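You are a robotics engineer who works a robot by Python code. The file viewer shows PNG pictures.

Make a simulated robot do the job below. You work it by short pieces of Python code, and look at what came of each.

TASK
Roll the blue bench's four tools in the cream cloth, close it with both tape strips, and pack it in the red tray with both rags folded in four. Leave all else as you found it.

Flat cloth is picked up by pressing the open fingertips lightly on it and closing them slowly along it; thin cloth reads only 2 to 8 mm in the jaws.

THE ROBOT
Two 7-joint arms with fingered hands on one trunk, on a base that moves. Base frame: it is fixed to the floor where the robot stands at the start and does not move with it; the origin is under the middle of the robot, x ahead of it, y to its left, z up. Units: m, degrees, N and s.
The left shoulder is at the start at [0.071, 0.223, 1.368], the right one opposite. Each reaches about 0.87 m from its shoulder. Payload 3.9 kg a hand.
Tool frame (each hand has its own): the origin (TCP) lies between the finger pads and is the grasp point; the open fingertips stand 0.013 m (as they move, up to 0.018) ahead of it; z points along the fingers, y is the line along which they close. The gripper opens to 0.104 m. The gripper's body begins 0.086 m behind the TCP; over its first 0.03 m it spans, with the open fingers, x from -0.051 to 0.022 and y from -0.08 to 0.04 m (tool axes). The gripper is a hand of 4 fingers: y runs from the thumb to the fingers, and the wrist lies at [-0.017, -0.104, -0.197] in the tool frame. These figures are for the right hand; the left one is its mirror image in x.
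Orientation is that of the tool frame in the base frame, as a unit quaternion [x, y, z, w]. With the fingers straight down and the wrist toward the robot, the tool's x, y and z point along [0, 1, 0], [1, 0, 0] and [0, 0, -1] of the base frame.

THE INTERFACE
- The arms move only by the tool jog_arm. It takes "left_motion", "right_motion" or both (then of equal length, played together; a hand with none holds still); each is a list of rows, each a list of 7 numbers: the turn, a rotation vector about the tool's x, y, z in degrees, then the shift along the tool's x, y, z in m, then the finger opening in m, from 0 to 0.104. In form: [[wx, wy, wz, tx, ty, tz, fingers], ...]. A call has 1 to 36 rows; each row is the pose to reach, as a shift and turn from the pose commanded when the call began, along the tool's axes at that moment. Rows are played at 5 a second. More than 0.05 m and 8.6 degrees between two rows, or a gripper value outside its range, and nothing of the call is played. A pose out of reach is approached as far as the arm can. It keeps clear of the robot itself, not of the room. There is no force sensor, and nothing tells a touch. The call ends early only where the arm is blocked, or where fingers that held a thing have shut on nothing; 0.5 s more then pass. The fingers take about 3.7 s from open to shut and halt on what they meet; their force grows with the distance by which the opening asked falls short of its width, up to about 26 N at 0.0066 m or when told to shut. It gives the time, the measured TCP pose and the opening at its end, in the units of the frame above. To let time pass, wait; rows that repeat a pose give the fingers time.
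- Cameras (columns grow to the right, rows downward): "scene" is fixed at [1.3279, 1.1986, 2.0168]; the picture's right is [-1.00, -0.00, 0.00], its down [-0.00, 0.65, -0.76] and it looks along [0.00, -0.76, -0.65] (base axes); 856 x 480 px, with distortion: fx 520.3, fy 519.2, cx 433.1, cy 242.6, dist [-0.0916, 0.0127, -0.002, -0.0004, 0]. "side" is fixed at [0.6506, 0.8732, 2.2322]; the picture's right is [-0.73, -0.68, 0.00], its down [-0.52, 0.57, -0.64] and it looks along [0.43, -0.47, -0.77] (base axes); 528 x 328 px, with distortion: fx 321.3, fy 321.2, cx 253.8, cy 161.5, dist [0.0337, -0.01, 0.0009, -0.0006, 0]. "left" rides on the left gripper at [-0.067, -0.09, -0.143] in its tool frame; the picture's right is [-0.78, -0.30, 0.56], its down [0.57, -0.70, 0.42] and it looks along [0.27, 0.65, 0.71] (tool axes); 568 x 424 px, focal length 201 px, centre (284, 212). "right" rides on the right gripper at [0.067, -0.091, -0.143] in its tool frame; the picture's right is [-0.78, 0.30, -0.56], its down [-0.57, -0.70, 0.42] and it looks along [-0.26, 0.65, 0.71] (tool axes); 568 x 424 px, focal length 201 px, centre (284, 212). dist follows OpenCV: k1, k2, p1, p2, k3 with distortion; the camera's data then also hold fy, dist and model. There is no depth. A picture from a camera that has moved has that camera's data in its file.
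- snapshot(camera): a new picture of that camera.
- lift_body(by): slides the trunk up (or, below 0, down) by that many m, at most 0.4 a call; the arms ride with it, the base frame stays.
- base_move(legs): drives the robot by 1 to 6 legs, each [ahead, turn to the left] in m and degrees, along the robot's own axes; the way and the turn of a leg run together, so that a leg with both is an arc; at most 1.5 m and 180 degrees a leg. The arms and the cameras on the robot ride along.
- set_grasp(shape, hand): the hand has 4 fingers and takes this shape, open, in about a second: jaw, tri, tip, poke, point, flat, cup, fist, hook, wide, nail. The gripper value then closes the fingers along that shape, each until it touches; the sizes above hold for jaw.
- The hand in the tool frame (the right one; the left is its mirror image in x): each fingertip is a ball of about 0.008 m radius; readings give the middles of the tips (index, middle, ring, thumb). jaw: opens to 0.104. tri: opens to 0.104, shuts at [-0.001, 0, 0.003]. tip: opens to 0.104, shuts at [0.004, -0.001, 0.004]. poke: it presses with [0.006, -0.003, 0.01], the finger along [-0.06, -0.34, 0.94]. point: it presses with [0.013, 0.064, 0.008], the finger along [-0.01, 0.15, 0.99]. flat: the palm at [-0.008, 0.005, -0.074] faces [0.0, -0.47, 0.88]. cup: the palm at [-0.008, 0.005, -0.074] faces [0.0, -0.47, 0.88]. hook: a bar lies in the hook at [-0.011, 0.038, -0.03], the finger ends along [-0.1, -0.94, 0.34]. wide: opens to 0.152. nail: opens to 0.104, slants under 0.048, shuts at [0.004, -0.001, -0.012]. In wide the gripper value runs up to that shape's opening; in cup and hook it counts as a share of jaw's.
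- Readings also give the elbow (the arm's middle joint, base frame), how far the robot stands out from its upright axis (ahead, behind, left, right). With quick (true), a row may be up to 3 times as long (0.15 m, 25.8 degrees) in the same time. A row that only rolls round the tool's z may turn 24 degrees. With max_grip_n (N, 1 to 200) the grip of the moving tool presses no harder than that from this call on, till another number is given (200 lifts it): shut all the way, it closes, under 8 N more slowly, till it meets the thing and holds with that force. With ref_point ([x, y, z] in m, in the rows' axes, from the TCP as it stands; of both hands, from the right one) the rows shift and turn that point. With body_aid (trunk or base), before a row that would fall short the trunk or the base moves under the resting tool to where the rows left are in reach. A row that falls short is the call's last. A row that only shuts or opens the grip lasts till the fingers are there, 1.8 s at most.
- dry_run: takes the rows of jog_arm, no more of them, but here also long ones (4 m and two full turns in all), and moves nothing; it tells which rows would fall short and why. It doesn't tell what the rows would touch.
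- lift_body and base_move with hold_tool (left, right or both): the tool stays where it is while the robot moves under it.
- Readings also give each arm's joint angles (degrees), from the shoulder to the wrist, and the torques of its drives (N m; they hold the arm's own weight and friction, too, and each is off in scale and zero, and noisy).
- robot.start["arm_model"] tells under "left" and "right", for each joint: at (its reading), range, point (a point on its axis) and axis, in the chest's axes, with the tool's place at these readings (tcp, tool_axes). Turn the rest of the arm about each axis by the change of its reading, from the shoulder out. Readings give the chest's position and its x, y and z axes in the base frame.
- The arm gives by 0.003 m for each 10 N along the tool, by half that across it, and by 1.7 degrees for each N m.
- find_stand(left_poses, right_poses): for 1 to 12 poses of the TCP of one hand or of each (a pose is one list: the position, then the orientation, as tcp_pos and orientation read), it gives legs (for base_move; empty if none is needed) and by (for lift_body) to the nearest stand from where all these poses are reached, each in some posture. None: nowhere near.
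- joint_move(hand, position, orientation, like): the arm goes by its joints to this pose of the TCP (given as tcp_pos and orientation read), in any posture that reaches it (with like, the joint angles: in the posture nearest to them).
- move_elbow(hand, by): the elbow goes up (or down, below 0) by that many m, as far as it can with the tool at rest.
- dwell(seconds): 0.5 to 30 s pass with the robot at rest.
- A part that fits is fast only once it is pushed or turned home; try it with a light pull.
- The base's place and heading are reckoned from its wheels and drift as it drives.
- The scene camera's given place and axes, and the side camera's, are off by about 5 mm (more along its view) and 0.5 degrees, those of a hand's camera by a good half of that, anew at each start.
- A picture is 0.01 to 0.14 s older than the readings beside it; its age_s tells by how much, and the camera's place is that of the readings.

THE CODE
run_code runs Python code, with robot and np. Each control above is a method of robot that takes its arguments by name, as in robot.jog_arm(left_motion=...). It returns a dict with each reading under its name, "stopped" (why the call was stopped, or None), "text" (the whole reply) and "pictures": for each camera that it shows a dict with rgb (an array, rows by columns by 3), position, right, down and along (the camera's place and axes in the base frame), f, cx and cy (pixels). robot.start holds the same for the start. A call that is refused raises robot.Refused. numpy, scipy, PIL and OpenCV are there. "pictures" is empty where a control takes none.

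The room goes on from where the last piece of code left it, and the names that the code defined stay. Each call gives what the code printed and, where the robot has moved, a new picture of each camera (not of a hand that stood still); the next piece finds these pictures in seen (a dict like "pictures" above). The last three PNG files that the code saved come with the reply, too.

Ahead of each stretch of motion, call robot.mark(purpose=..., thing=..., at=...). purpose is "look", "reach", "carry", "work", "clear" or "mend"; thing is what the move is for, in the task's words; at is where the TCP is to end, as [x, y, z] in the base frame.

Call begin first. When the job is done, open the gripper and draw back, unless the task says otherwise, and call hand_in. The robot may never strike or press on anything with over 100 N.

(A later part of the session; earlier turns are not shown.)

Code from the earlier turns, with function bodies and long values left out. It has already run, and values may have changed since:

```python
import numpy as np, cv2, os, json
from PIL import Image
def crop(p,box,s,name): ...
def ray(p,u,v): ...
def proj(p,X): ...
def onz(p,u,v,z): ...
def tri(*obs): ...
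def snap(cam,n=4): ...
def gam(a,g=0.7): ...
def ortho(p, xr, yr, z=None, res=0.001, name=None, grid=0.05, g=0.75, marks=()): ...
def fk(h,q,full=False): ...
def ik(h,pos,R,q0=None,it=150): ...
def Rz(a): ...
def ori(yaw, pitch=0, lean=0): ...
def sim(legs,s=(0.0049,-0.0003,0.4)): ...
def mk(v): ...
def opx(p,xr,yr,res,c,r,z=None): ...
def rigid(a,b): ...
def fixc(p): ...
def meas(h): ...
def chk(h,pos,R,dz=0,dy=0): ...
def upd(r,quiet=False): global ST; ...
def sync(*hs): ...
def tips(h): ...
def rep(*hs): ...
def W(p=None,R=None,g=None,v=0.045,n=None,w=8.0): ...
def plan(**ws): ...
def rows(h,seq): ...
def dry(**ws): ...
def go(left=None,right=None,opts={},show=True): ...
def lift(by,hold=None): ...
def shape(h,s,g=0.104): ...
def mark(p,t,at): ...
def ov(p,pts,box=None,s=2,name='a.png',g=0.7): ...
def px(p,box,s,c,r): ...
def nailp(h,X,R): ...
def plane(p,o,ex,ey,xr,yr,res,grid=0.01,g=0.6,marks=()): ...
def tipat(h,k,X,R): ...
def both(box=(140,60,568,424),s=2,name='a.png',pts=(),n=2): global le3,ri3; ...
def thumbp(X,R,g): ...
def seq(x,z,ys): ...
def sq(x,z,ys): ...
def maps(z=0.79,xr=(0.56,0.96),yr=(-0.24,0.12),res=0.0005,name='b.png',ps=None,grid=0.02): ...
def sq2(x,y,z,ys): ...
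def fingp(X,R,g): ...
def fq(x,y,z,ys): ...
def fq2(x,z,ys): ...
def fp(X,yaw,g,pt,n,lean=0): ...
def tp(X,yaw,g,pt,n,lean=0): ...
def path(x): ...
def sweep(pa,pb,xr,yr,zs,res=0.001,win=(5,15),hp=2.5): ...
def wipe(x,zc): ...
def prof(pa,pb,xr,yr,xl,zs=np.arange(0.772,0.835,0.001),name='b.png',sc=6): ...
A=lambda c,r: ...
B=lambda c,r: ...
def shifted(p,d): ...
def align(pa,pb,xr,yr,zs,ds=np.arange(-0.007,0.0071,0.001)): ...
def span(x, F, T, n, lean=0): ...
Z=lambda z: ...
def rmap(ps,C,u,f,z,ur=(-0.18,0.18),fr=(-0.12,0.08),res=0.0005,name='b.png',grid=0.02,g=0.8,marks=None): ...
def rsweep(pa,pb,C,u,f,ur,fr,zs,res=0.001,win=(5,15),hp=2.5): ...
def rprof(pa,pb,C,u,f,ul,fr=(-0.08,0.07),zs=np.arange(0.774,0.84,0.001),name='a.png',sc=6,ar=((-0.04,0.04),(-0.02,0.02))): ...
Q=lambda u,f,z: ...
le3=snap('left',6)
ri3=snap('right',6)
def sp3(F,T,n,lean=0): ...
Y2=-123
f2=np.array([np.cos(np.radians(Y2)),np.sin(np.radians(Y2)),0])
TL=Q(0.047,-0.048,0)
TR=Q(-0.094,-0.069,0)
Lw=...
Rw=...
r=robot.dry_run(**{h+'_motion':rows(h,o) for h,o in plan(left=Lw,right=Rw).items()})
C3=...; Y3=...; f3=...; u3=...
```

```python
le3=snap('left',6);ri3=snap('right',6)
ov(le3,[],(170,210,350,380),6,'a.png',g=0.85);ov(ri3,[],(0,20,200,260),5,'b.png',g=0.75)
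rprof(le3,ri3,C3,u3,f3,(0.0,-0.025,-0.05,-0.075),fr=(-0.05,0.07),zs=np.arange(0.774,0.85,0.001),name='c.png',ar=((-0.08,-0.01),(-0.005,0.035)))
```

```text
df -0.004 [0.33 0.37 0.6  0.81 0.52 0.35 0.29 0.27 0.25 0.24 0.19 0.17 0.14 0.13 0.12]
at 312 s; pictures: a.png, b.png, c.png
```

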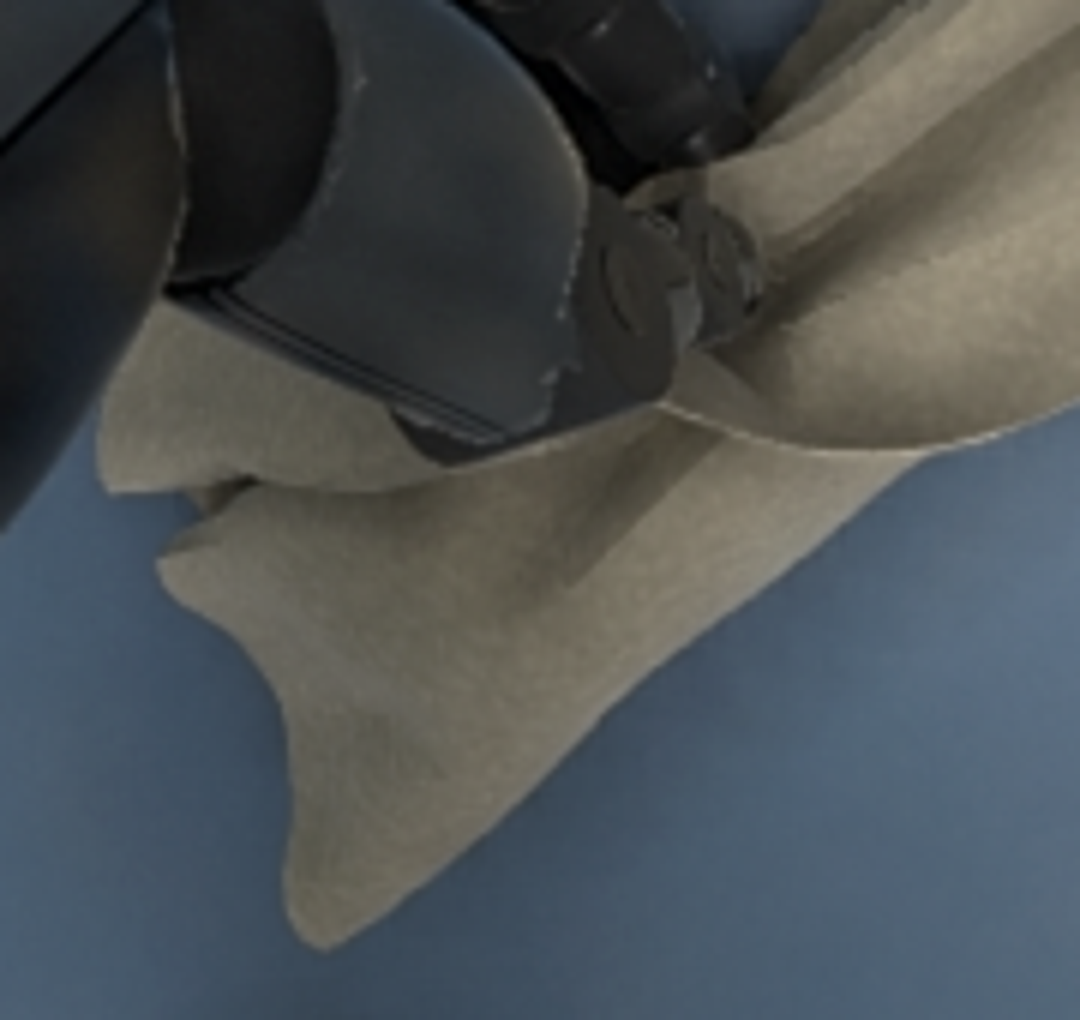

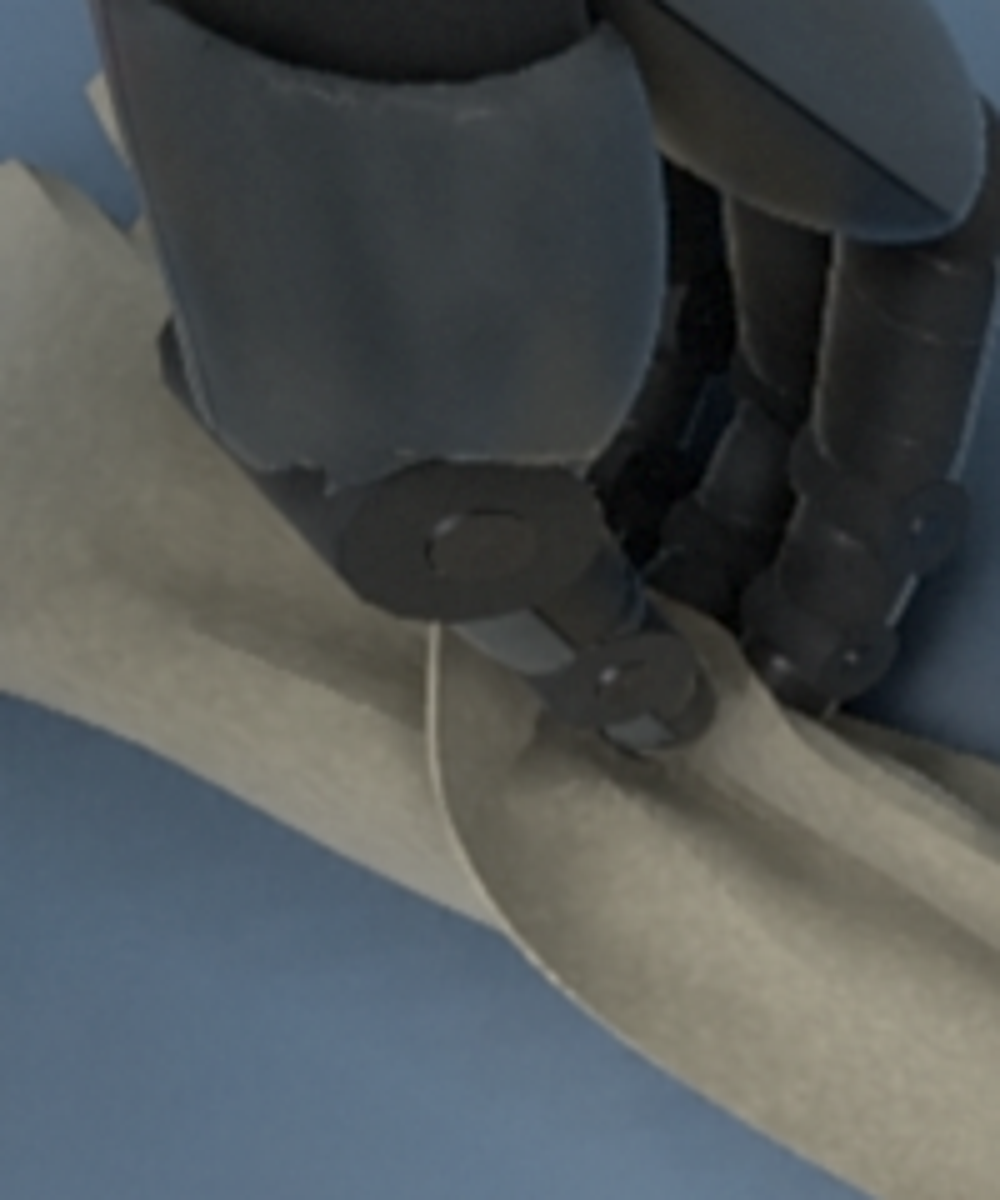

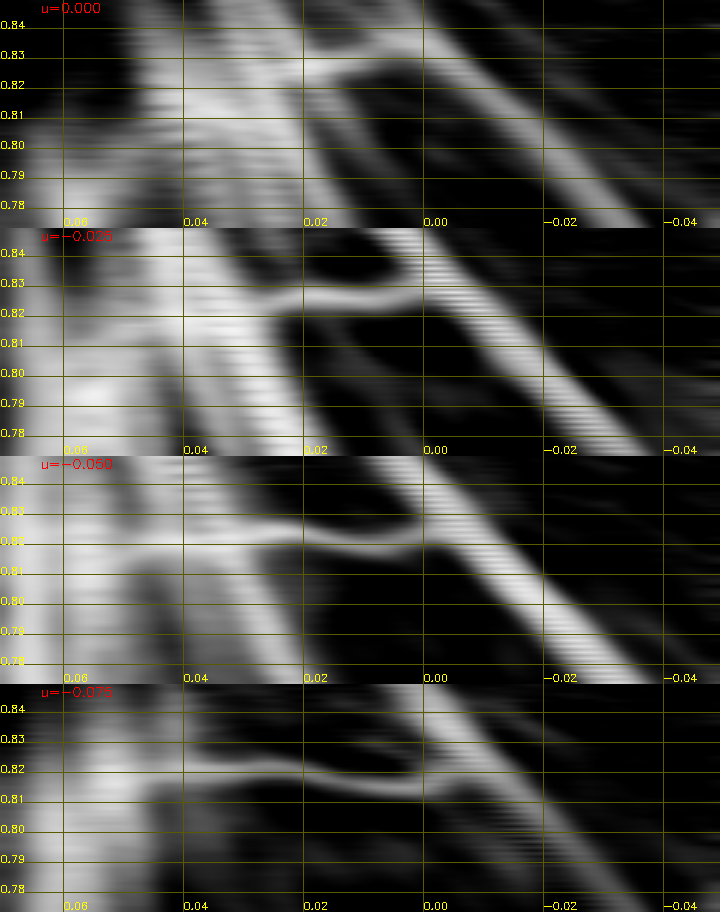

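```python
Q=lambda u,f,z:C3+u*u3+f*f3+Z(z)
mark('reach','cream cloth tail',Q(0.14,0.04,0.86))
go(left=[sp3(Q(0.029,0.043,0.7945),Q(0.029,0.022,0.822),5,-5),sp3(Q(0.03,0.062,0.795),Q(0.03,0.018,0.83),4,-4),sp3(Q(0.035,0.075,0.825),Q(0.035,0.022,0.852),3,-2),W(Q(0.145,0.04,0.865),ori(Y3,-8),0.04,n=4)])
le3=snap('left',4);ri3=snap('right',4)
ov(le3,[],(200,90,568,400),3.5,'a.png',g=0.85);ov(ri3,[],(0,0,320,340),3.2,'b.png',g=0.75)
rmap((le3,ri3),C3,u3,f3,0.805,fr=(-0.06,0.10),name='c.png')
```

```text
left hand out of reach, approached as far as the arm can: row 4 (row 4: the arm is stretched; short by 0.003 m and 3.0 degrees)|left joints allow a turn about the tool's z of: [10.0, 0.0]
left p [ 0.7287 -0.0625  0.8065] err mm [-108.8   40.3  -58.5] deg [38.8 -7.5 -1.7] gap 0.018 
   q [71.0, -14.4, -82.5, 23.8, 87.9, -74.6, 28.7] tq [14.42, 0.3, 3.46, 1.49, -0.51, -0.14, -0.02] elb [0.921, 0.123, 1.157] 
   tips [[0.718, -0.0659, 0.7937], [0.7363, -0.0731, 0.7921], [0.7536, -0.0821, 0.7929], [0.7345, -0.0479, 0.8195]]
chest [0.8341, 0.4289, 1.2638] t 313.6
resynced
at 315 s; pictures: scene, left, side, a.png, b.png, c.png
```

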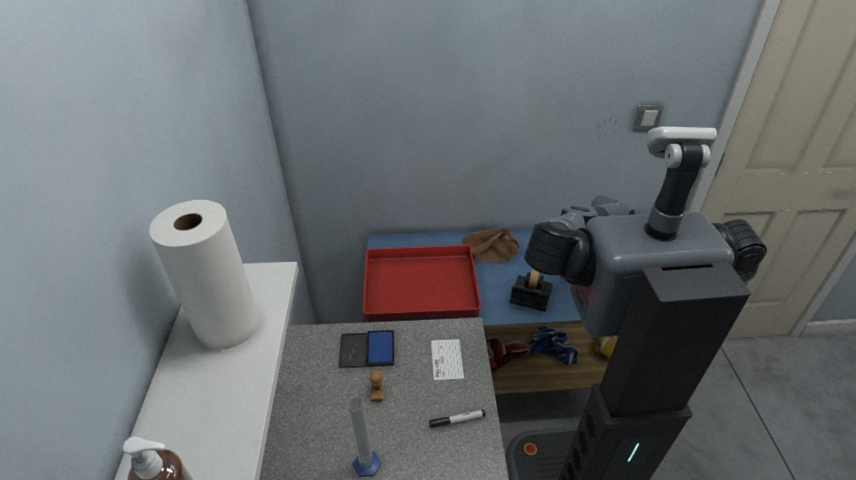

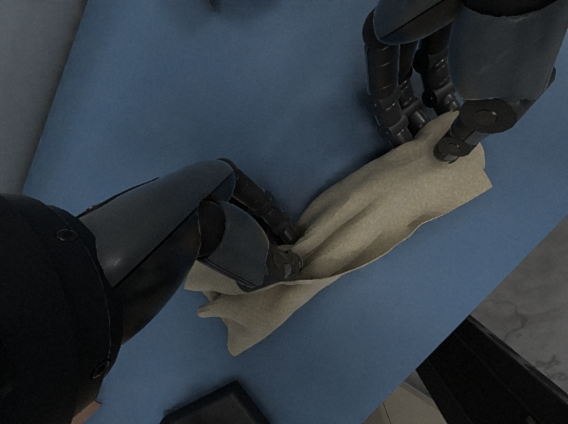

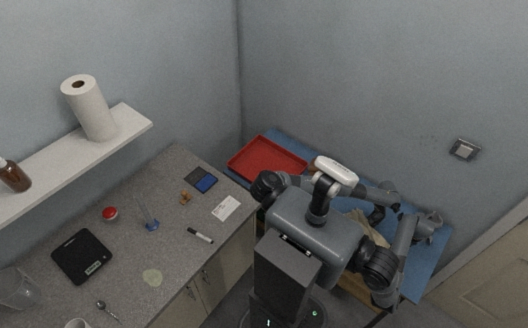

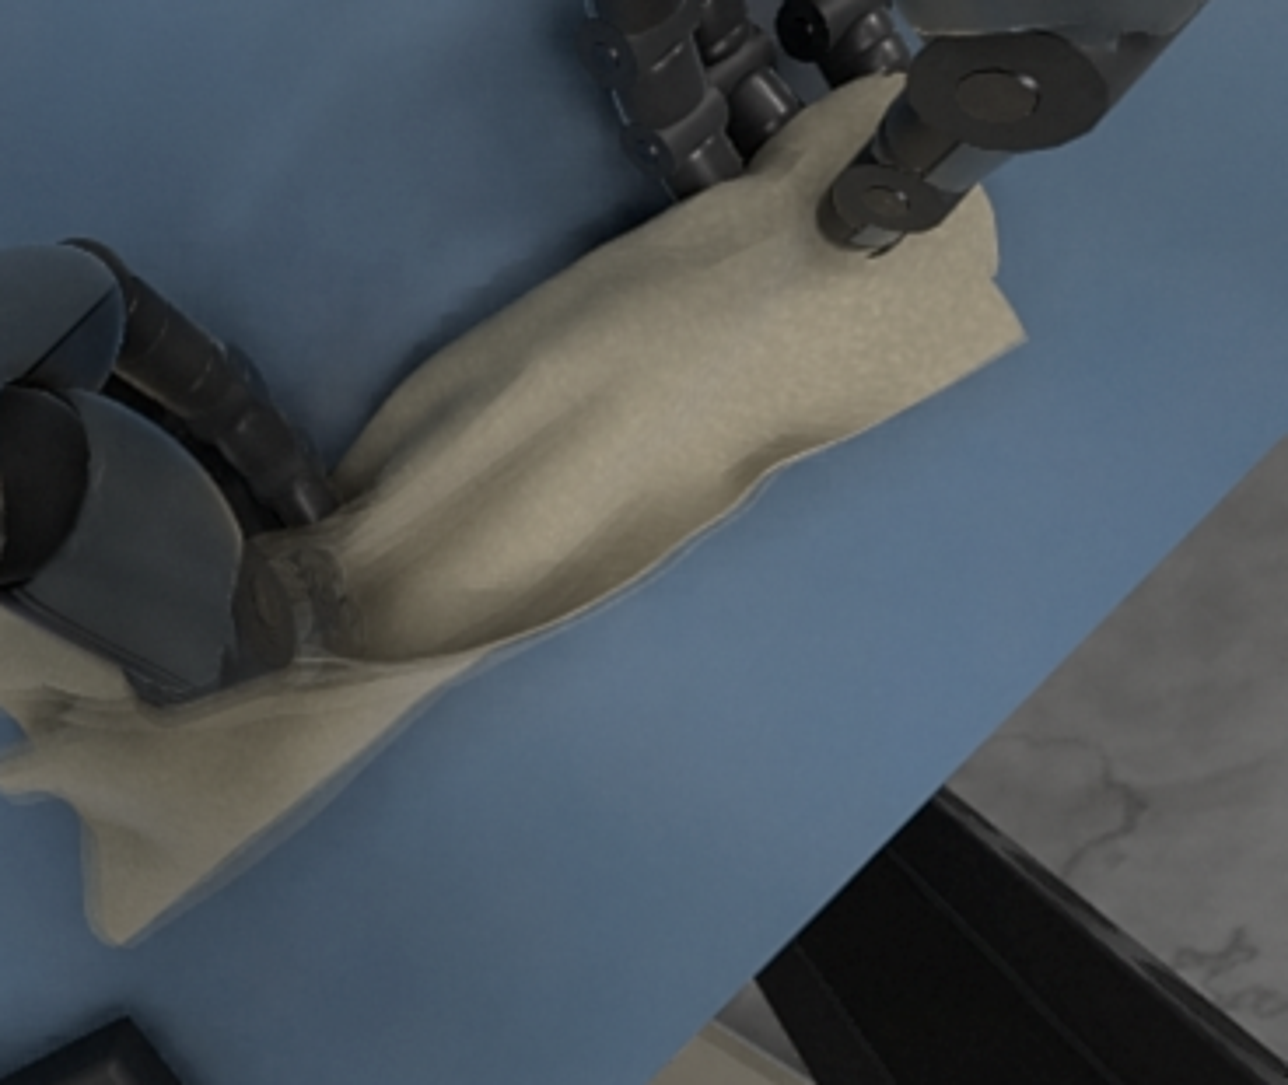

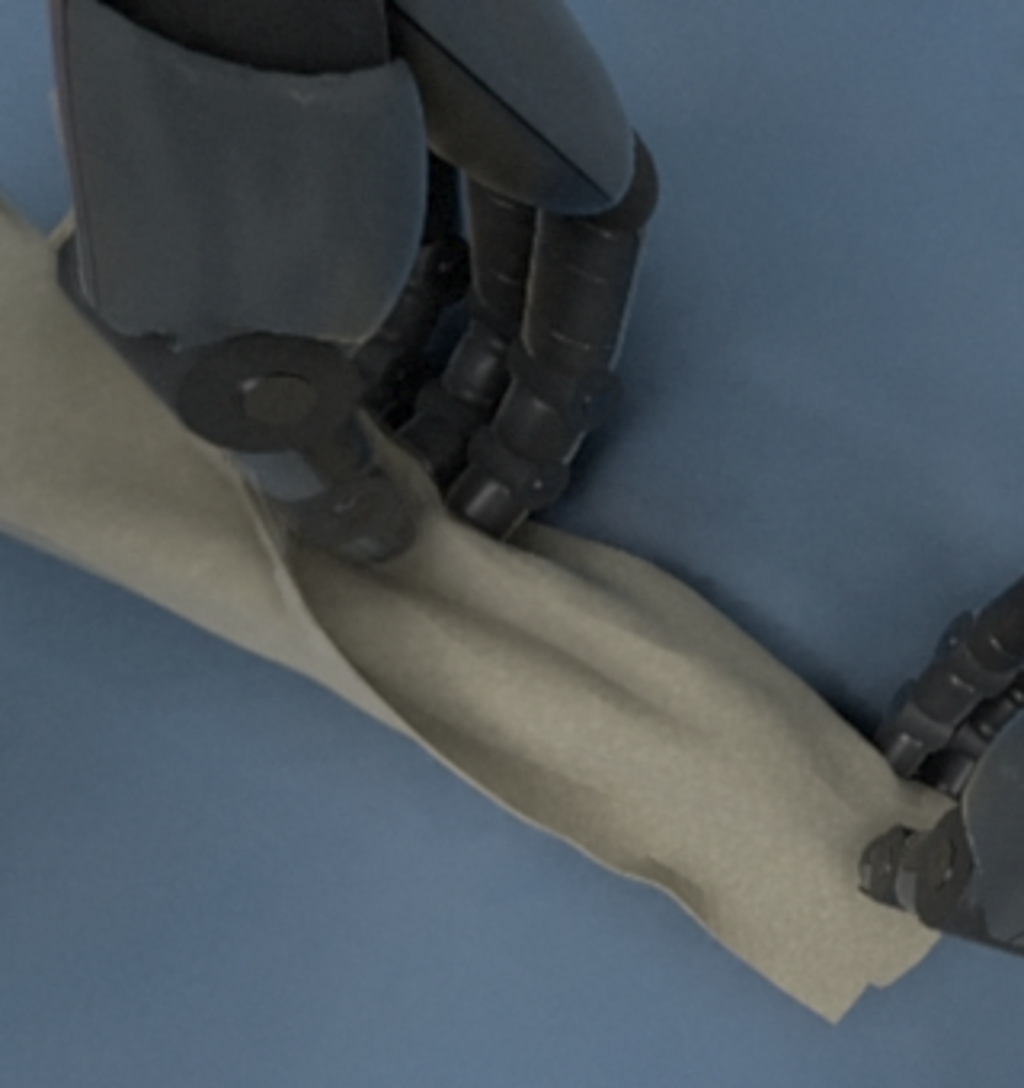

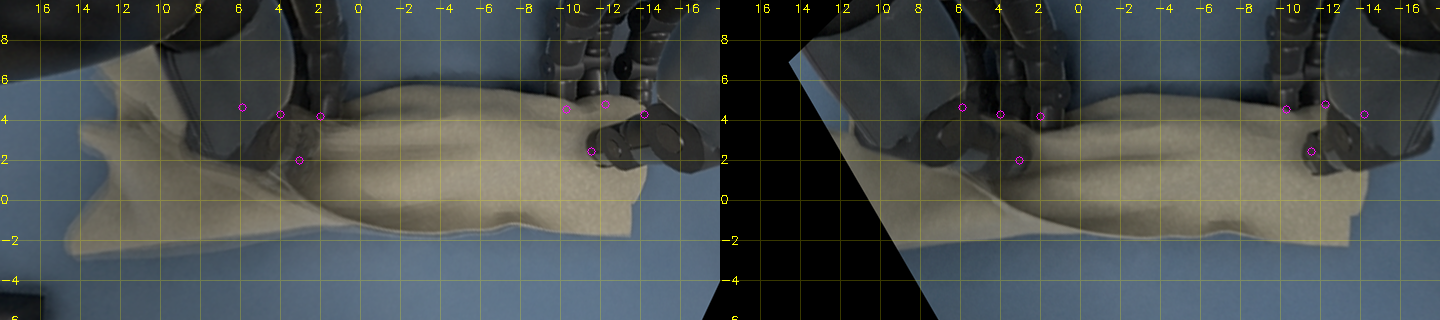

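```python
Lw=[sp3(Q(0.03,0.050,0.794),Q(0.034,0.002,0.826),4,-4),sp3(Q(0.032,0.064,0.796),Q(0.04,-0.024,0.822),6,-3),sp3(Q(0.04,0.072,0.835),Q(0.045,-0.02,0.85),3,-2),W(Q(0.145,0.035,0.865),ori(Y3,-5),0.05,n=4)]
r=robot.dry_run(**{h+'_motion':rows(h,o) for h,o in plan(left=Lw).items()});print(r['text'])
if 'every row is in reach' in r['text']:
    go(left=Lw)
    le3=snap('left',3);ri3=snap('right',3)
    ov(le3,[],(200,90,568,400),3.5,'a.png',g=0.85);ov(ri3,[],(0,0,320,340),3.2,'b.png',g=0.75)
    rmap((le3,ri3),C3,u3,f3,0.805,fr=(-0.06,0.10),name='c.png')
```

```text
every row is in reach
left fingertips at the last pose, as now bent (base frame): [[0.828, -0.106, 0.86], [0.846, -0.111, 0.86], [0.865, -0.113, 0.864], [0.842, -0.086, 0.863]]
left joints allow a turn about the tool's z of: [40.0, -140.0]
left p [ 0.8386 -0.0975  0.8653] err mm [-0.5  0.6  0.3] deg [ 0.3 -0.2  0. ] gap 0.0544 
   q [70.9, 40.2, -99.7, 105.3, 32.9, -53.0, 85.0] tq [13.7, 3.18, 8.3, 1.89, -1.12, 0.04, 0.06] elb [1.1799, 0.095, 1.2099] 
   tips [[0.8182, -0.1261, 0.8566], [0.839, -0.1313, 0.8579], [0.8594, -0.1384, 0.861], [0.8492, -0.0637, 0.8654]]
chest [0.8342, 0.4283, 1.2627] t 318.9
at 319 s; pictures: scene, left, side, a.png, b.png, c.png
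```

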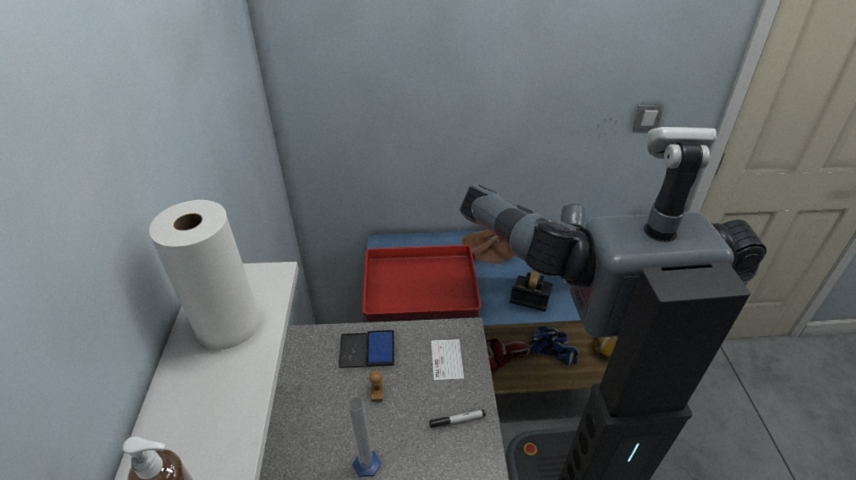

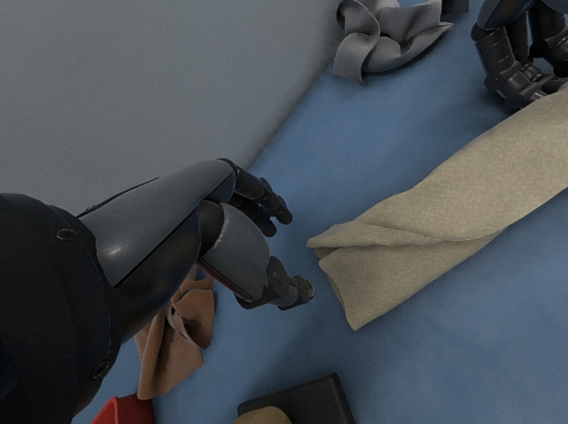

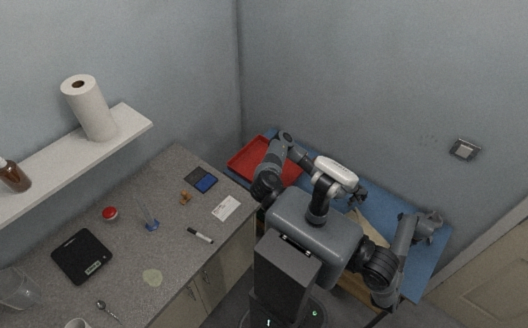

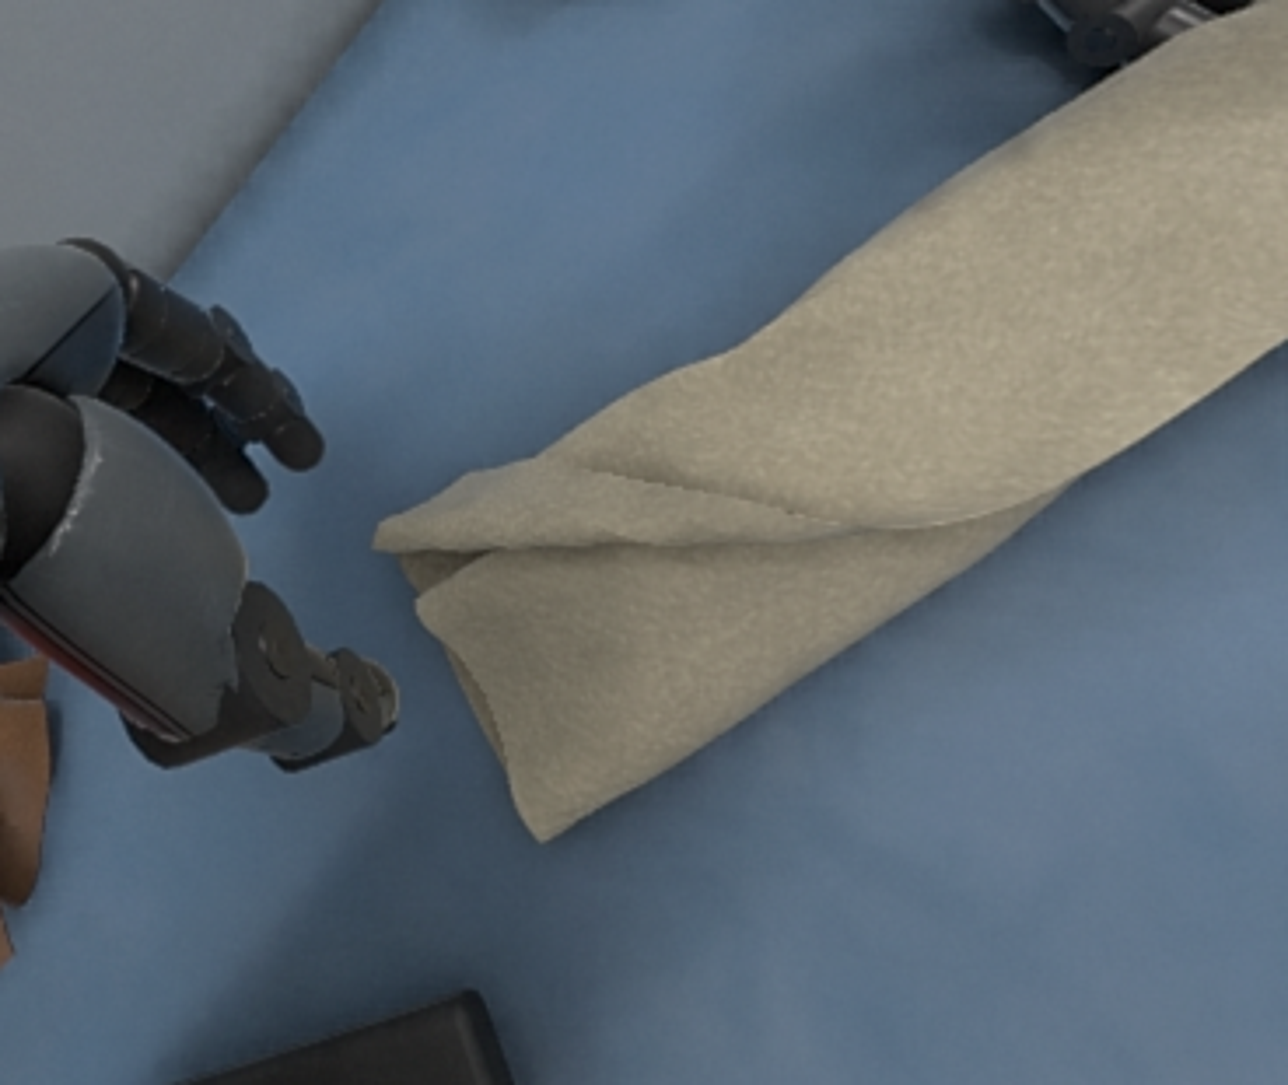

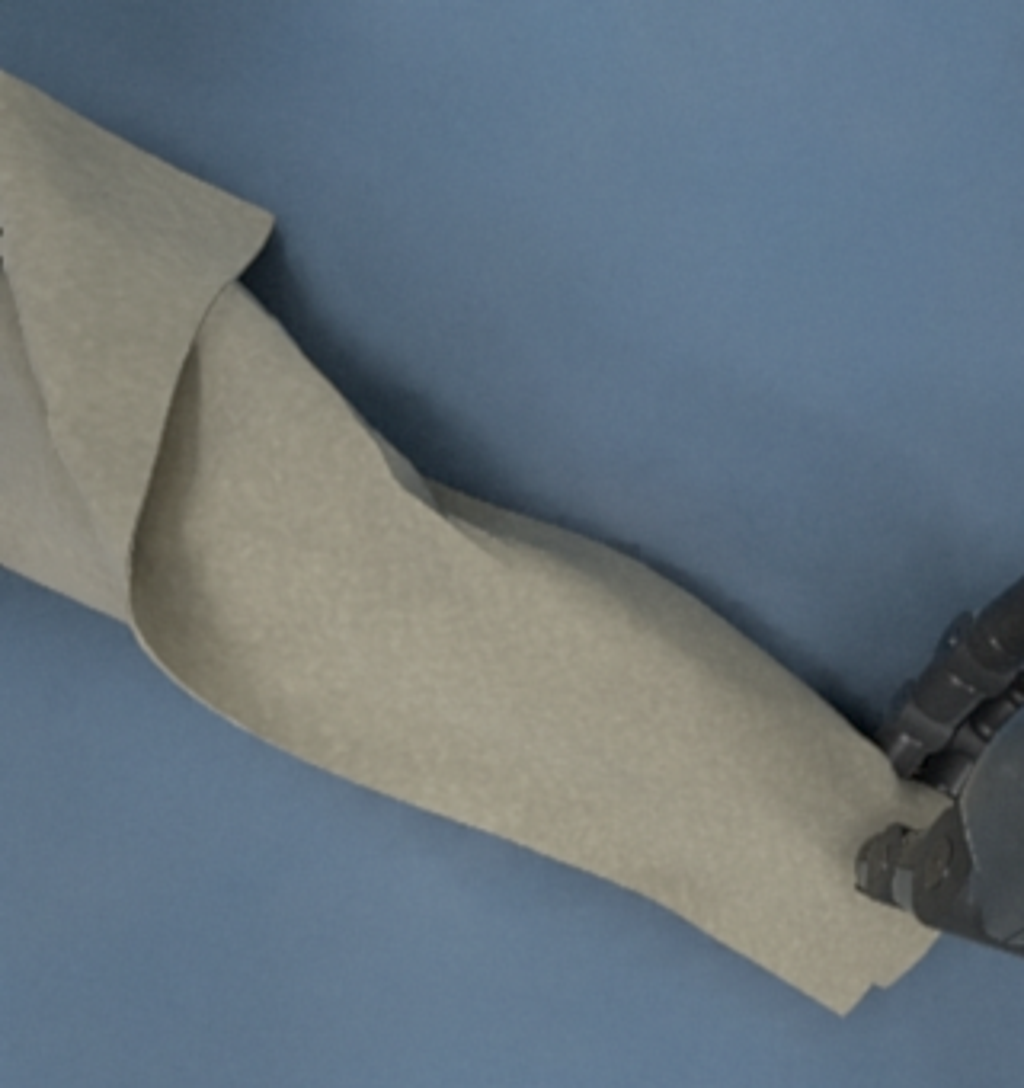

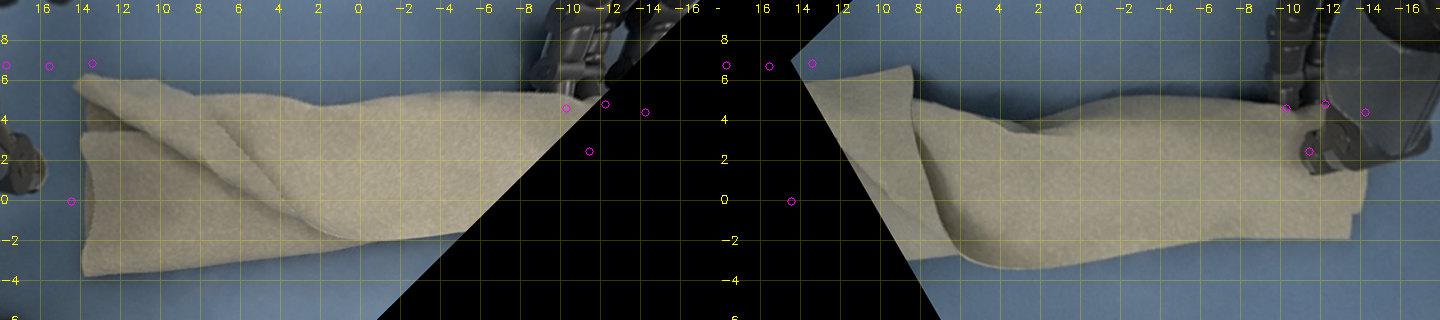

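```python
def curve(pa,A,pb,B):
    # for each point in A find best match on polyline B
    Bd=np.vstack([np.linspace(B[i],B[i+1],15) for i in range(len(B)-1)]);out=[]
    for a in A:
        c=[tri((pa,*a),(pb,*b)) for b in Bd];k=int(np.argmin([x[1][0] for x in c]));out.append((c[k][0],c[k][1][0]))
    return out
loc=lambda X:np.array([(X-C3)@u3,(X-C3)@f3,X[2]]).round(4)
A=[px(le3,(200,90),3.5,c,r)[1:] for c,r in((585,468),(640,479),(700,490),(760,504),(820,519),(890,527),(980,517))]
B=np.array([px(ri3,(0,0),3.2,c,r)[1:] for c,r in((272,215),(258,255),(235,282),(205,320),(180,370),(160,440),(140,520),(130,570),(133,620),(160,665),(240,725),(340,775))])
for X,e in curve(le3,A,ri3,B): print(loc(X),e)
X,e=tri(px(le3,(200,90),3.5,470,472),px(ri3,(0,0),3.2,272,215));print('corner',loc(X),e)
X,e=tri(px(le3,(200,90),3.5,725,352),px(ri3,(0,0),3.2,385,455));print('notch',loc(X),e)
```

```text
[0.073  0.036  0.8168] 0.0001
[0.0638 0.0229 0.8234] 0.0001
[0.055  0.011  0.8288] 0.0002
[0.0478 0.0008 0.8324] 0.0
[ 0.0412 -0.008   0.8339] 0.0002
[ 0.0324 -0.0157  0.8329] 0.0002
[ 0.0181 -0.021   0.8276] 0.0002
corner [0.1039 0.0686 0.785 ] [0.0014, 0.0014]
notch [0.0282 0.0404 0.8237] [0.0008, 0.0008]
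at 319 s; pictures: none, as the robot has not moved
```

```python
E=Q(0.069,0.029,0);d=-0.5*u3+0.866*f3
Lw=[sp3(E+0.026*d+Z(0.845),E-0.026*d+Z(0.853),4),sp3(E+0.022*d+Z(0.8155),E-0.024*d+Z(0.825),3),sp3(E+0.008*d+Z(0.816),E-0.018*d+Z(0.823),5),W(E-0.006*d+Z(0.8225),ori(-138,-10),0.0,n=5)]
r=robot.dry_run(**{h+'_motion':rows(h,o) for h,o in plan(left=Lw).items()});print(r['text'])
if 'every row is in reach' in r['text']:
    go(left=Lw,opts=dict(max_grip_n=22))
    le3=snap('left',2);ri3=snap('right',2)
    Image.fromarray(np.hstack([ov(le3,[],(190,130,450,370),3,None,g=0.85),ov(ri3,[],(0,30,240,270),3,None,g=0.8)])).save('a.png')
```

```text
every row is in reach
left fingertips at the last pose, as now bent (base frame): [[0.742, -0.079, 0.811], [0.756, -0.094, 0.812], [0.77, -0.11, 0.815], [0.799, -0.041, 0.825]]
left joints allow a turn about the tool's z of: [20.0, -90.0]
left p [ 0.7732 -0.0646  0.8227] err mm [0.1 0.3 0.2] deg [ 0.2 -0.3  0. ] gap 0.0014 
   q [76.4, 28.2, -107.0, 95.3, 47.1, -36.7, 57.3] tq [14.9, 3.11, 8.15, 1.07, -0.74, 0.29, 0.01] elb [1.119, 0.073, 1.2128] 
   tips [[0.7607, -0.0645, 0.817], [0.7749, -0.0782, 0.8187], [0.7909, -0.09, 0.8213], [0.772, -0.0645, 0.8223]]
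chest [0.8343, 0.4283, 1.2625] t 322.8
at 324 s; pictures: scene, left, side, a.png
```

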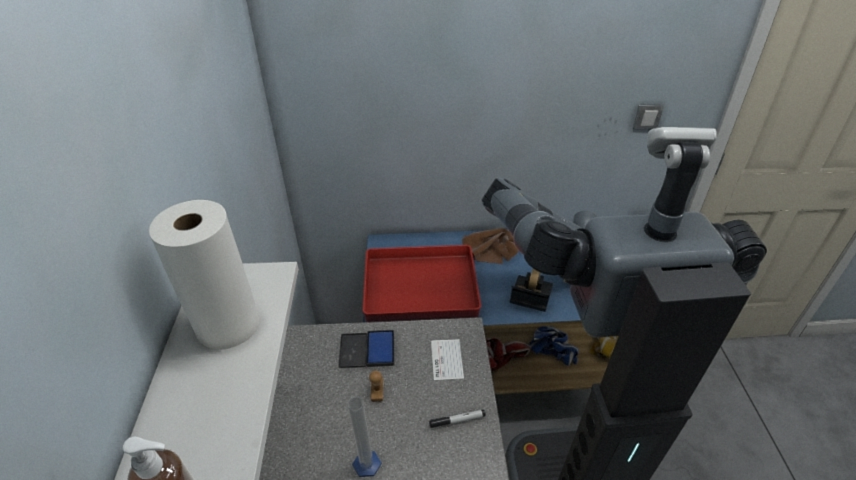

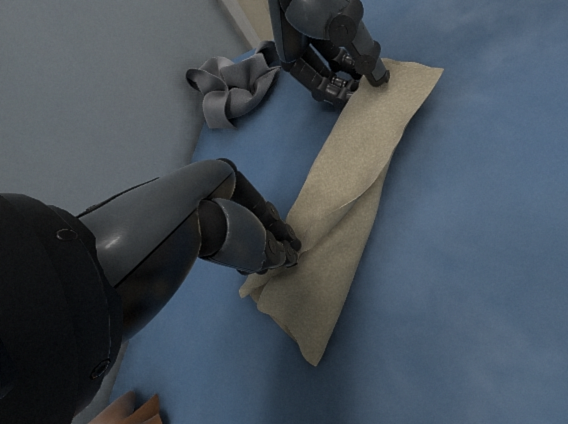

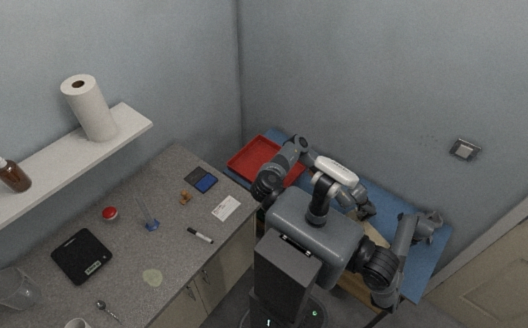

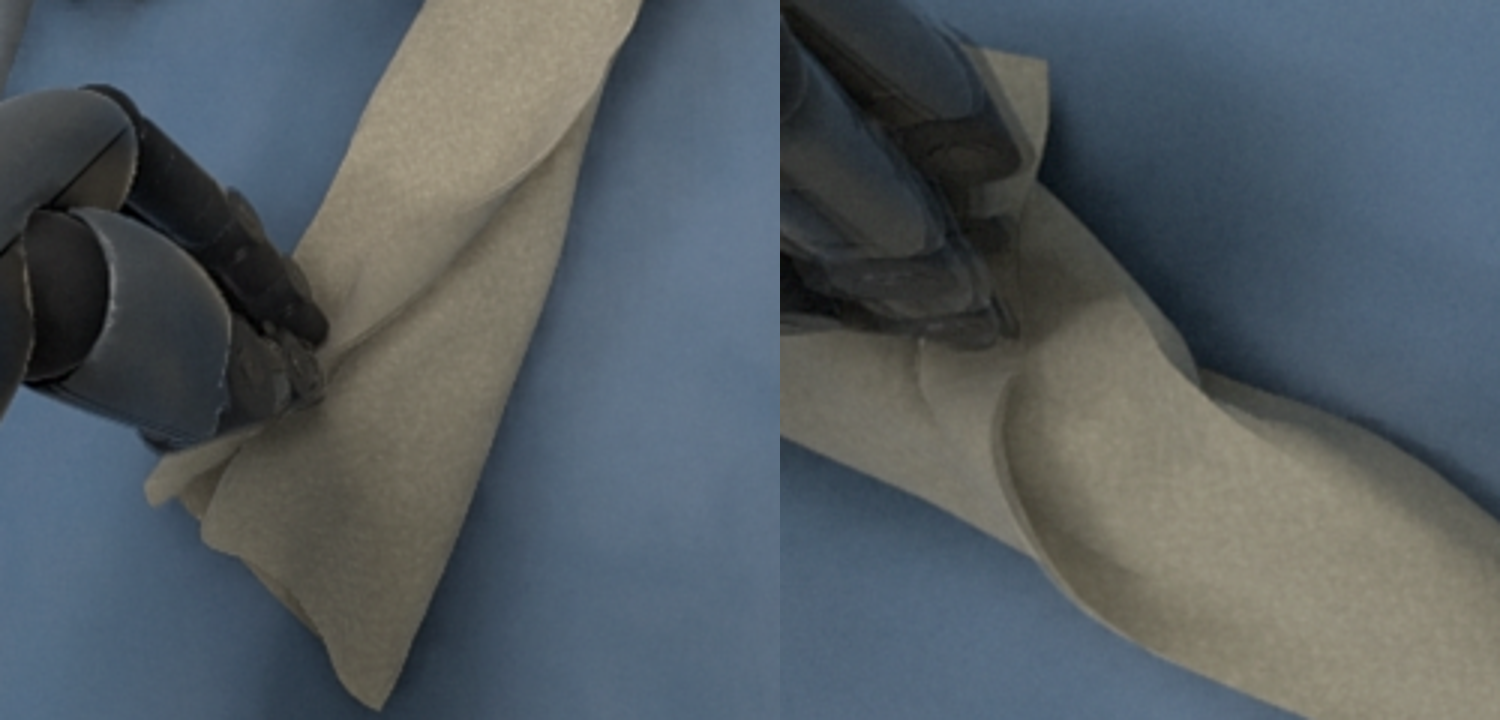

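```python
mark('work','cream cloth tail',Q(0.088,-0.012,0.828))
go(left=[W(Q(0.075,0.018,0.838),ori(-134,-2),0.0,n=3),W(Q(0.084,-0.008,0.836),ori(-126,8),0.0,n=4)])
le3=snap('left',2);ri3=snap('right',2)
Image.fromarray(np.hstack([ov(le3,[],(190,130,450,370),3,None,g=0.85),ov(ri3,[],(0,30,240,270),3,None,g=0.8)])).save('a.png')
```

```text
left joints allow a turn about the tool's z of: [180.0, -110.0]
left p [ 0.794  -0.0388  0.8362] err mm [-0.4 -0.5  0.2] deg [ 0.1 -0.3 -0.1] gap 0.0 
   q [54.6, 40.1, -97.5, 107.6, 1.0, -45.0, 82.4] tq [12.2, 1.1, 7.61, 4.26, -0.88, 0.08, 0.01] elb [1.2002, 0.1349, 1.1389] 
   tips [[0.7853, -0.0392, 0.8328], [0.7999, -0.0488, 0.8327], [0.8164, -0.0601, 0.8362], [0.7977, -0.0351, 0.8321]]
chest [0.834, 0.4282, 1.2625] t 325.6
at 326 s; pictures: scene, left, side, a.png
```

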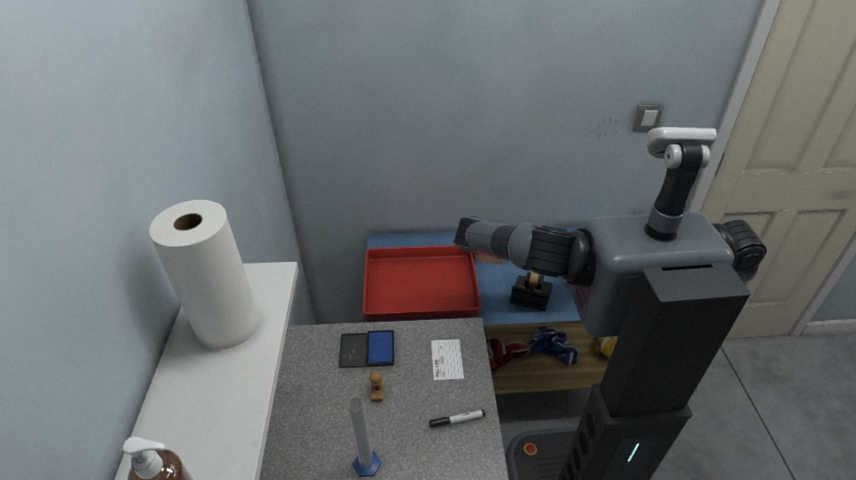

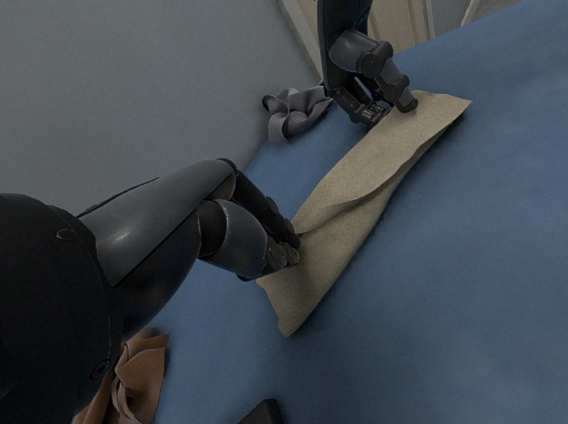

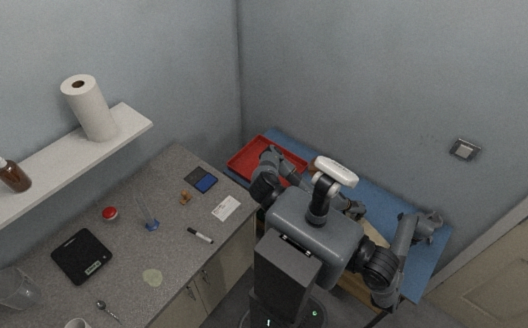

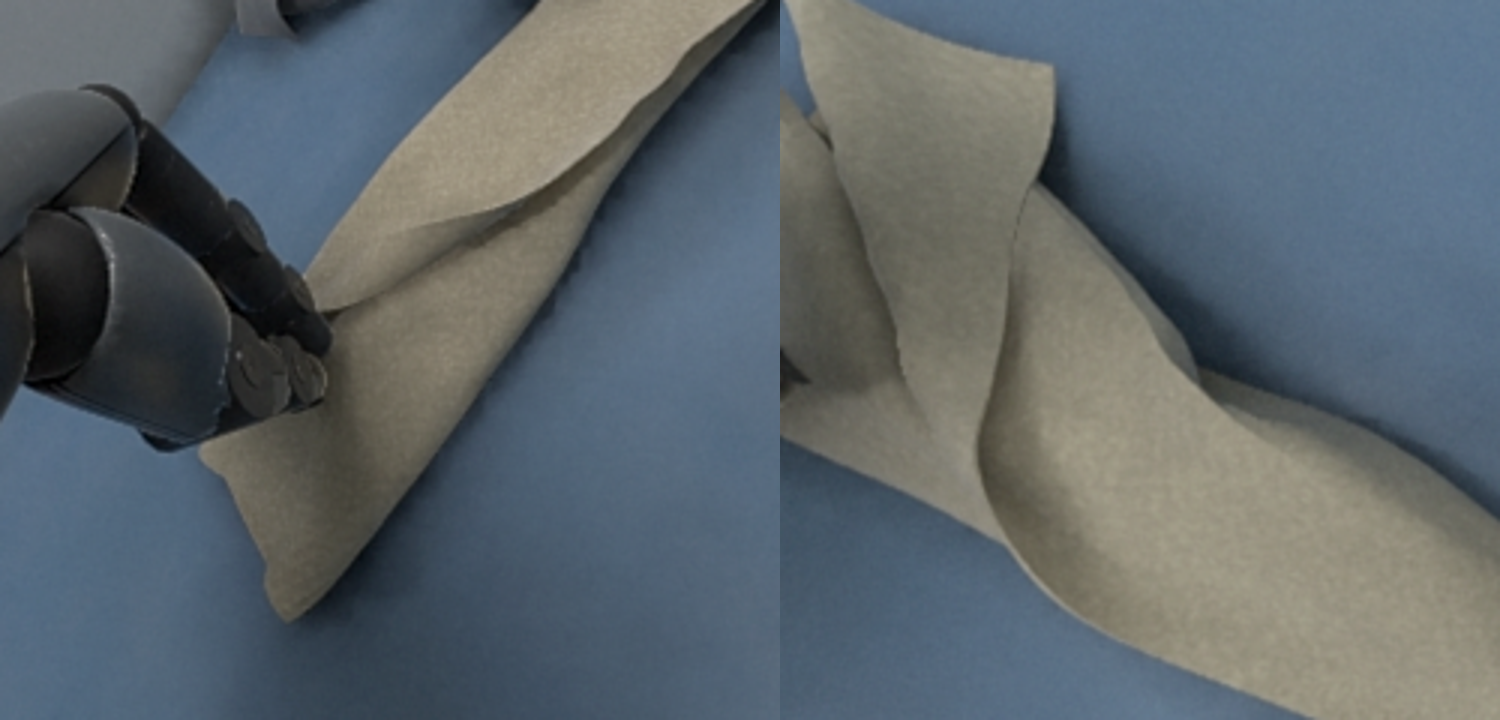

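```python
mark('mend','cream cloth tail',Q(0.13,0.03,0.82))
YL=-112
Lw=[tp(Q(0.05,0.005,0.856),-118,0.04,2,4,-5),tp(Q(0.022,0.014,0.845),YL,0.07,0,4,-6),tp(Q(0.022,0.014,0.822),YL,0.075,0,3,-6),
    tp(Q(0.05,0.008,0.820),YL,0.075,0,4,-5),tp(Q(0.08,0.0,0.819),YL,0.075,0,4,-3)]
r=robot.dry_run(**{h+'_motion':rows(h,o) for h,o in plan(left=Lw).items()});print(r['text'])
if 'every row is in reach' in r['text']:
    go(left=Lw)
    le3=snap('left',2);ri3=snap('right',2)
    Image.fromarray(np.hstack([ov(le3,[],(190,90,530,400),2.33,None,g=0.85)[:720],ov(ri3,[],(0,30,300,330),2.4,None,g=0.8)])).save('a.png')
```

```text
every row is in reach
left fingertips at the last pose, as now bent (base frame): [[0.762, -0.089, 0.818], [0.779, -0.094, 0.817], [0.797, -0.102, 0.819], [0.773, -0.082, 0.819]]
left joints allow a turn about the tool's z of: [120.0, -90.0]
left p [ 0.7706 -0.087   0.8218] err mm [-0.6 -0.  -0.2] deg [ 0.5 -0.1  0.1] gap 0.0745 
   q [59.3, 29.1, -94.8, 95.0, 19.6, -51.0, 84.6] tq [13.72, 0.89, 8.07, 3.14, -1.02, 0.13, -0.01] elb [1.144, 0.1079, 1.1377] 
   tips [[0.7433, -0.1245, 0.8177], [0.763, -0.1324, 0.8173], [0.7847, -0.1413, 0.819], [0.7884, -0.0445, 0.8194]]
chest [0.834, 0.4278, 1.2623] t 330.9
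at 331 s; pictures: scene, right, left, side, a.png
```

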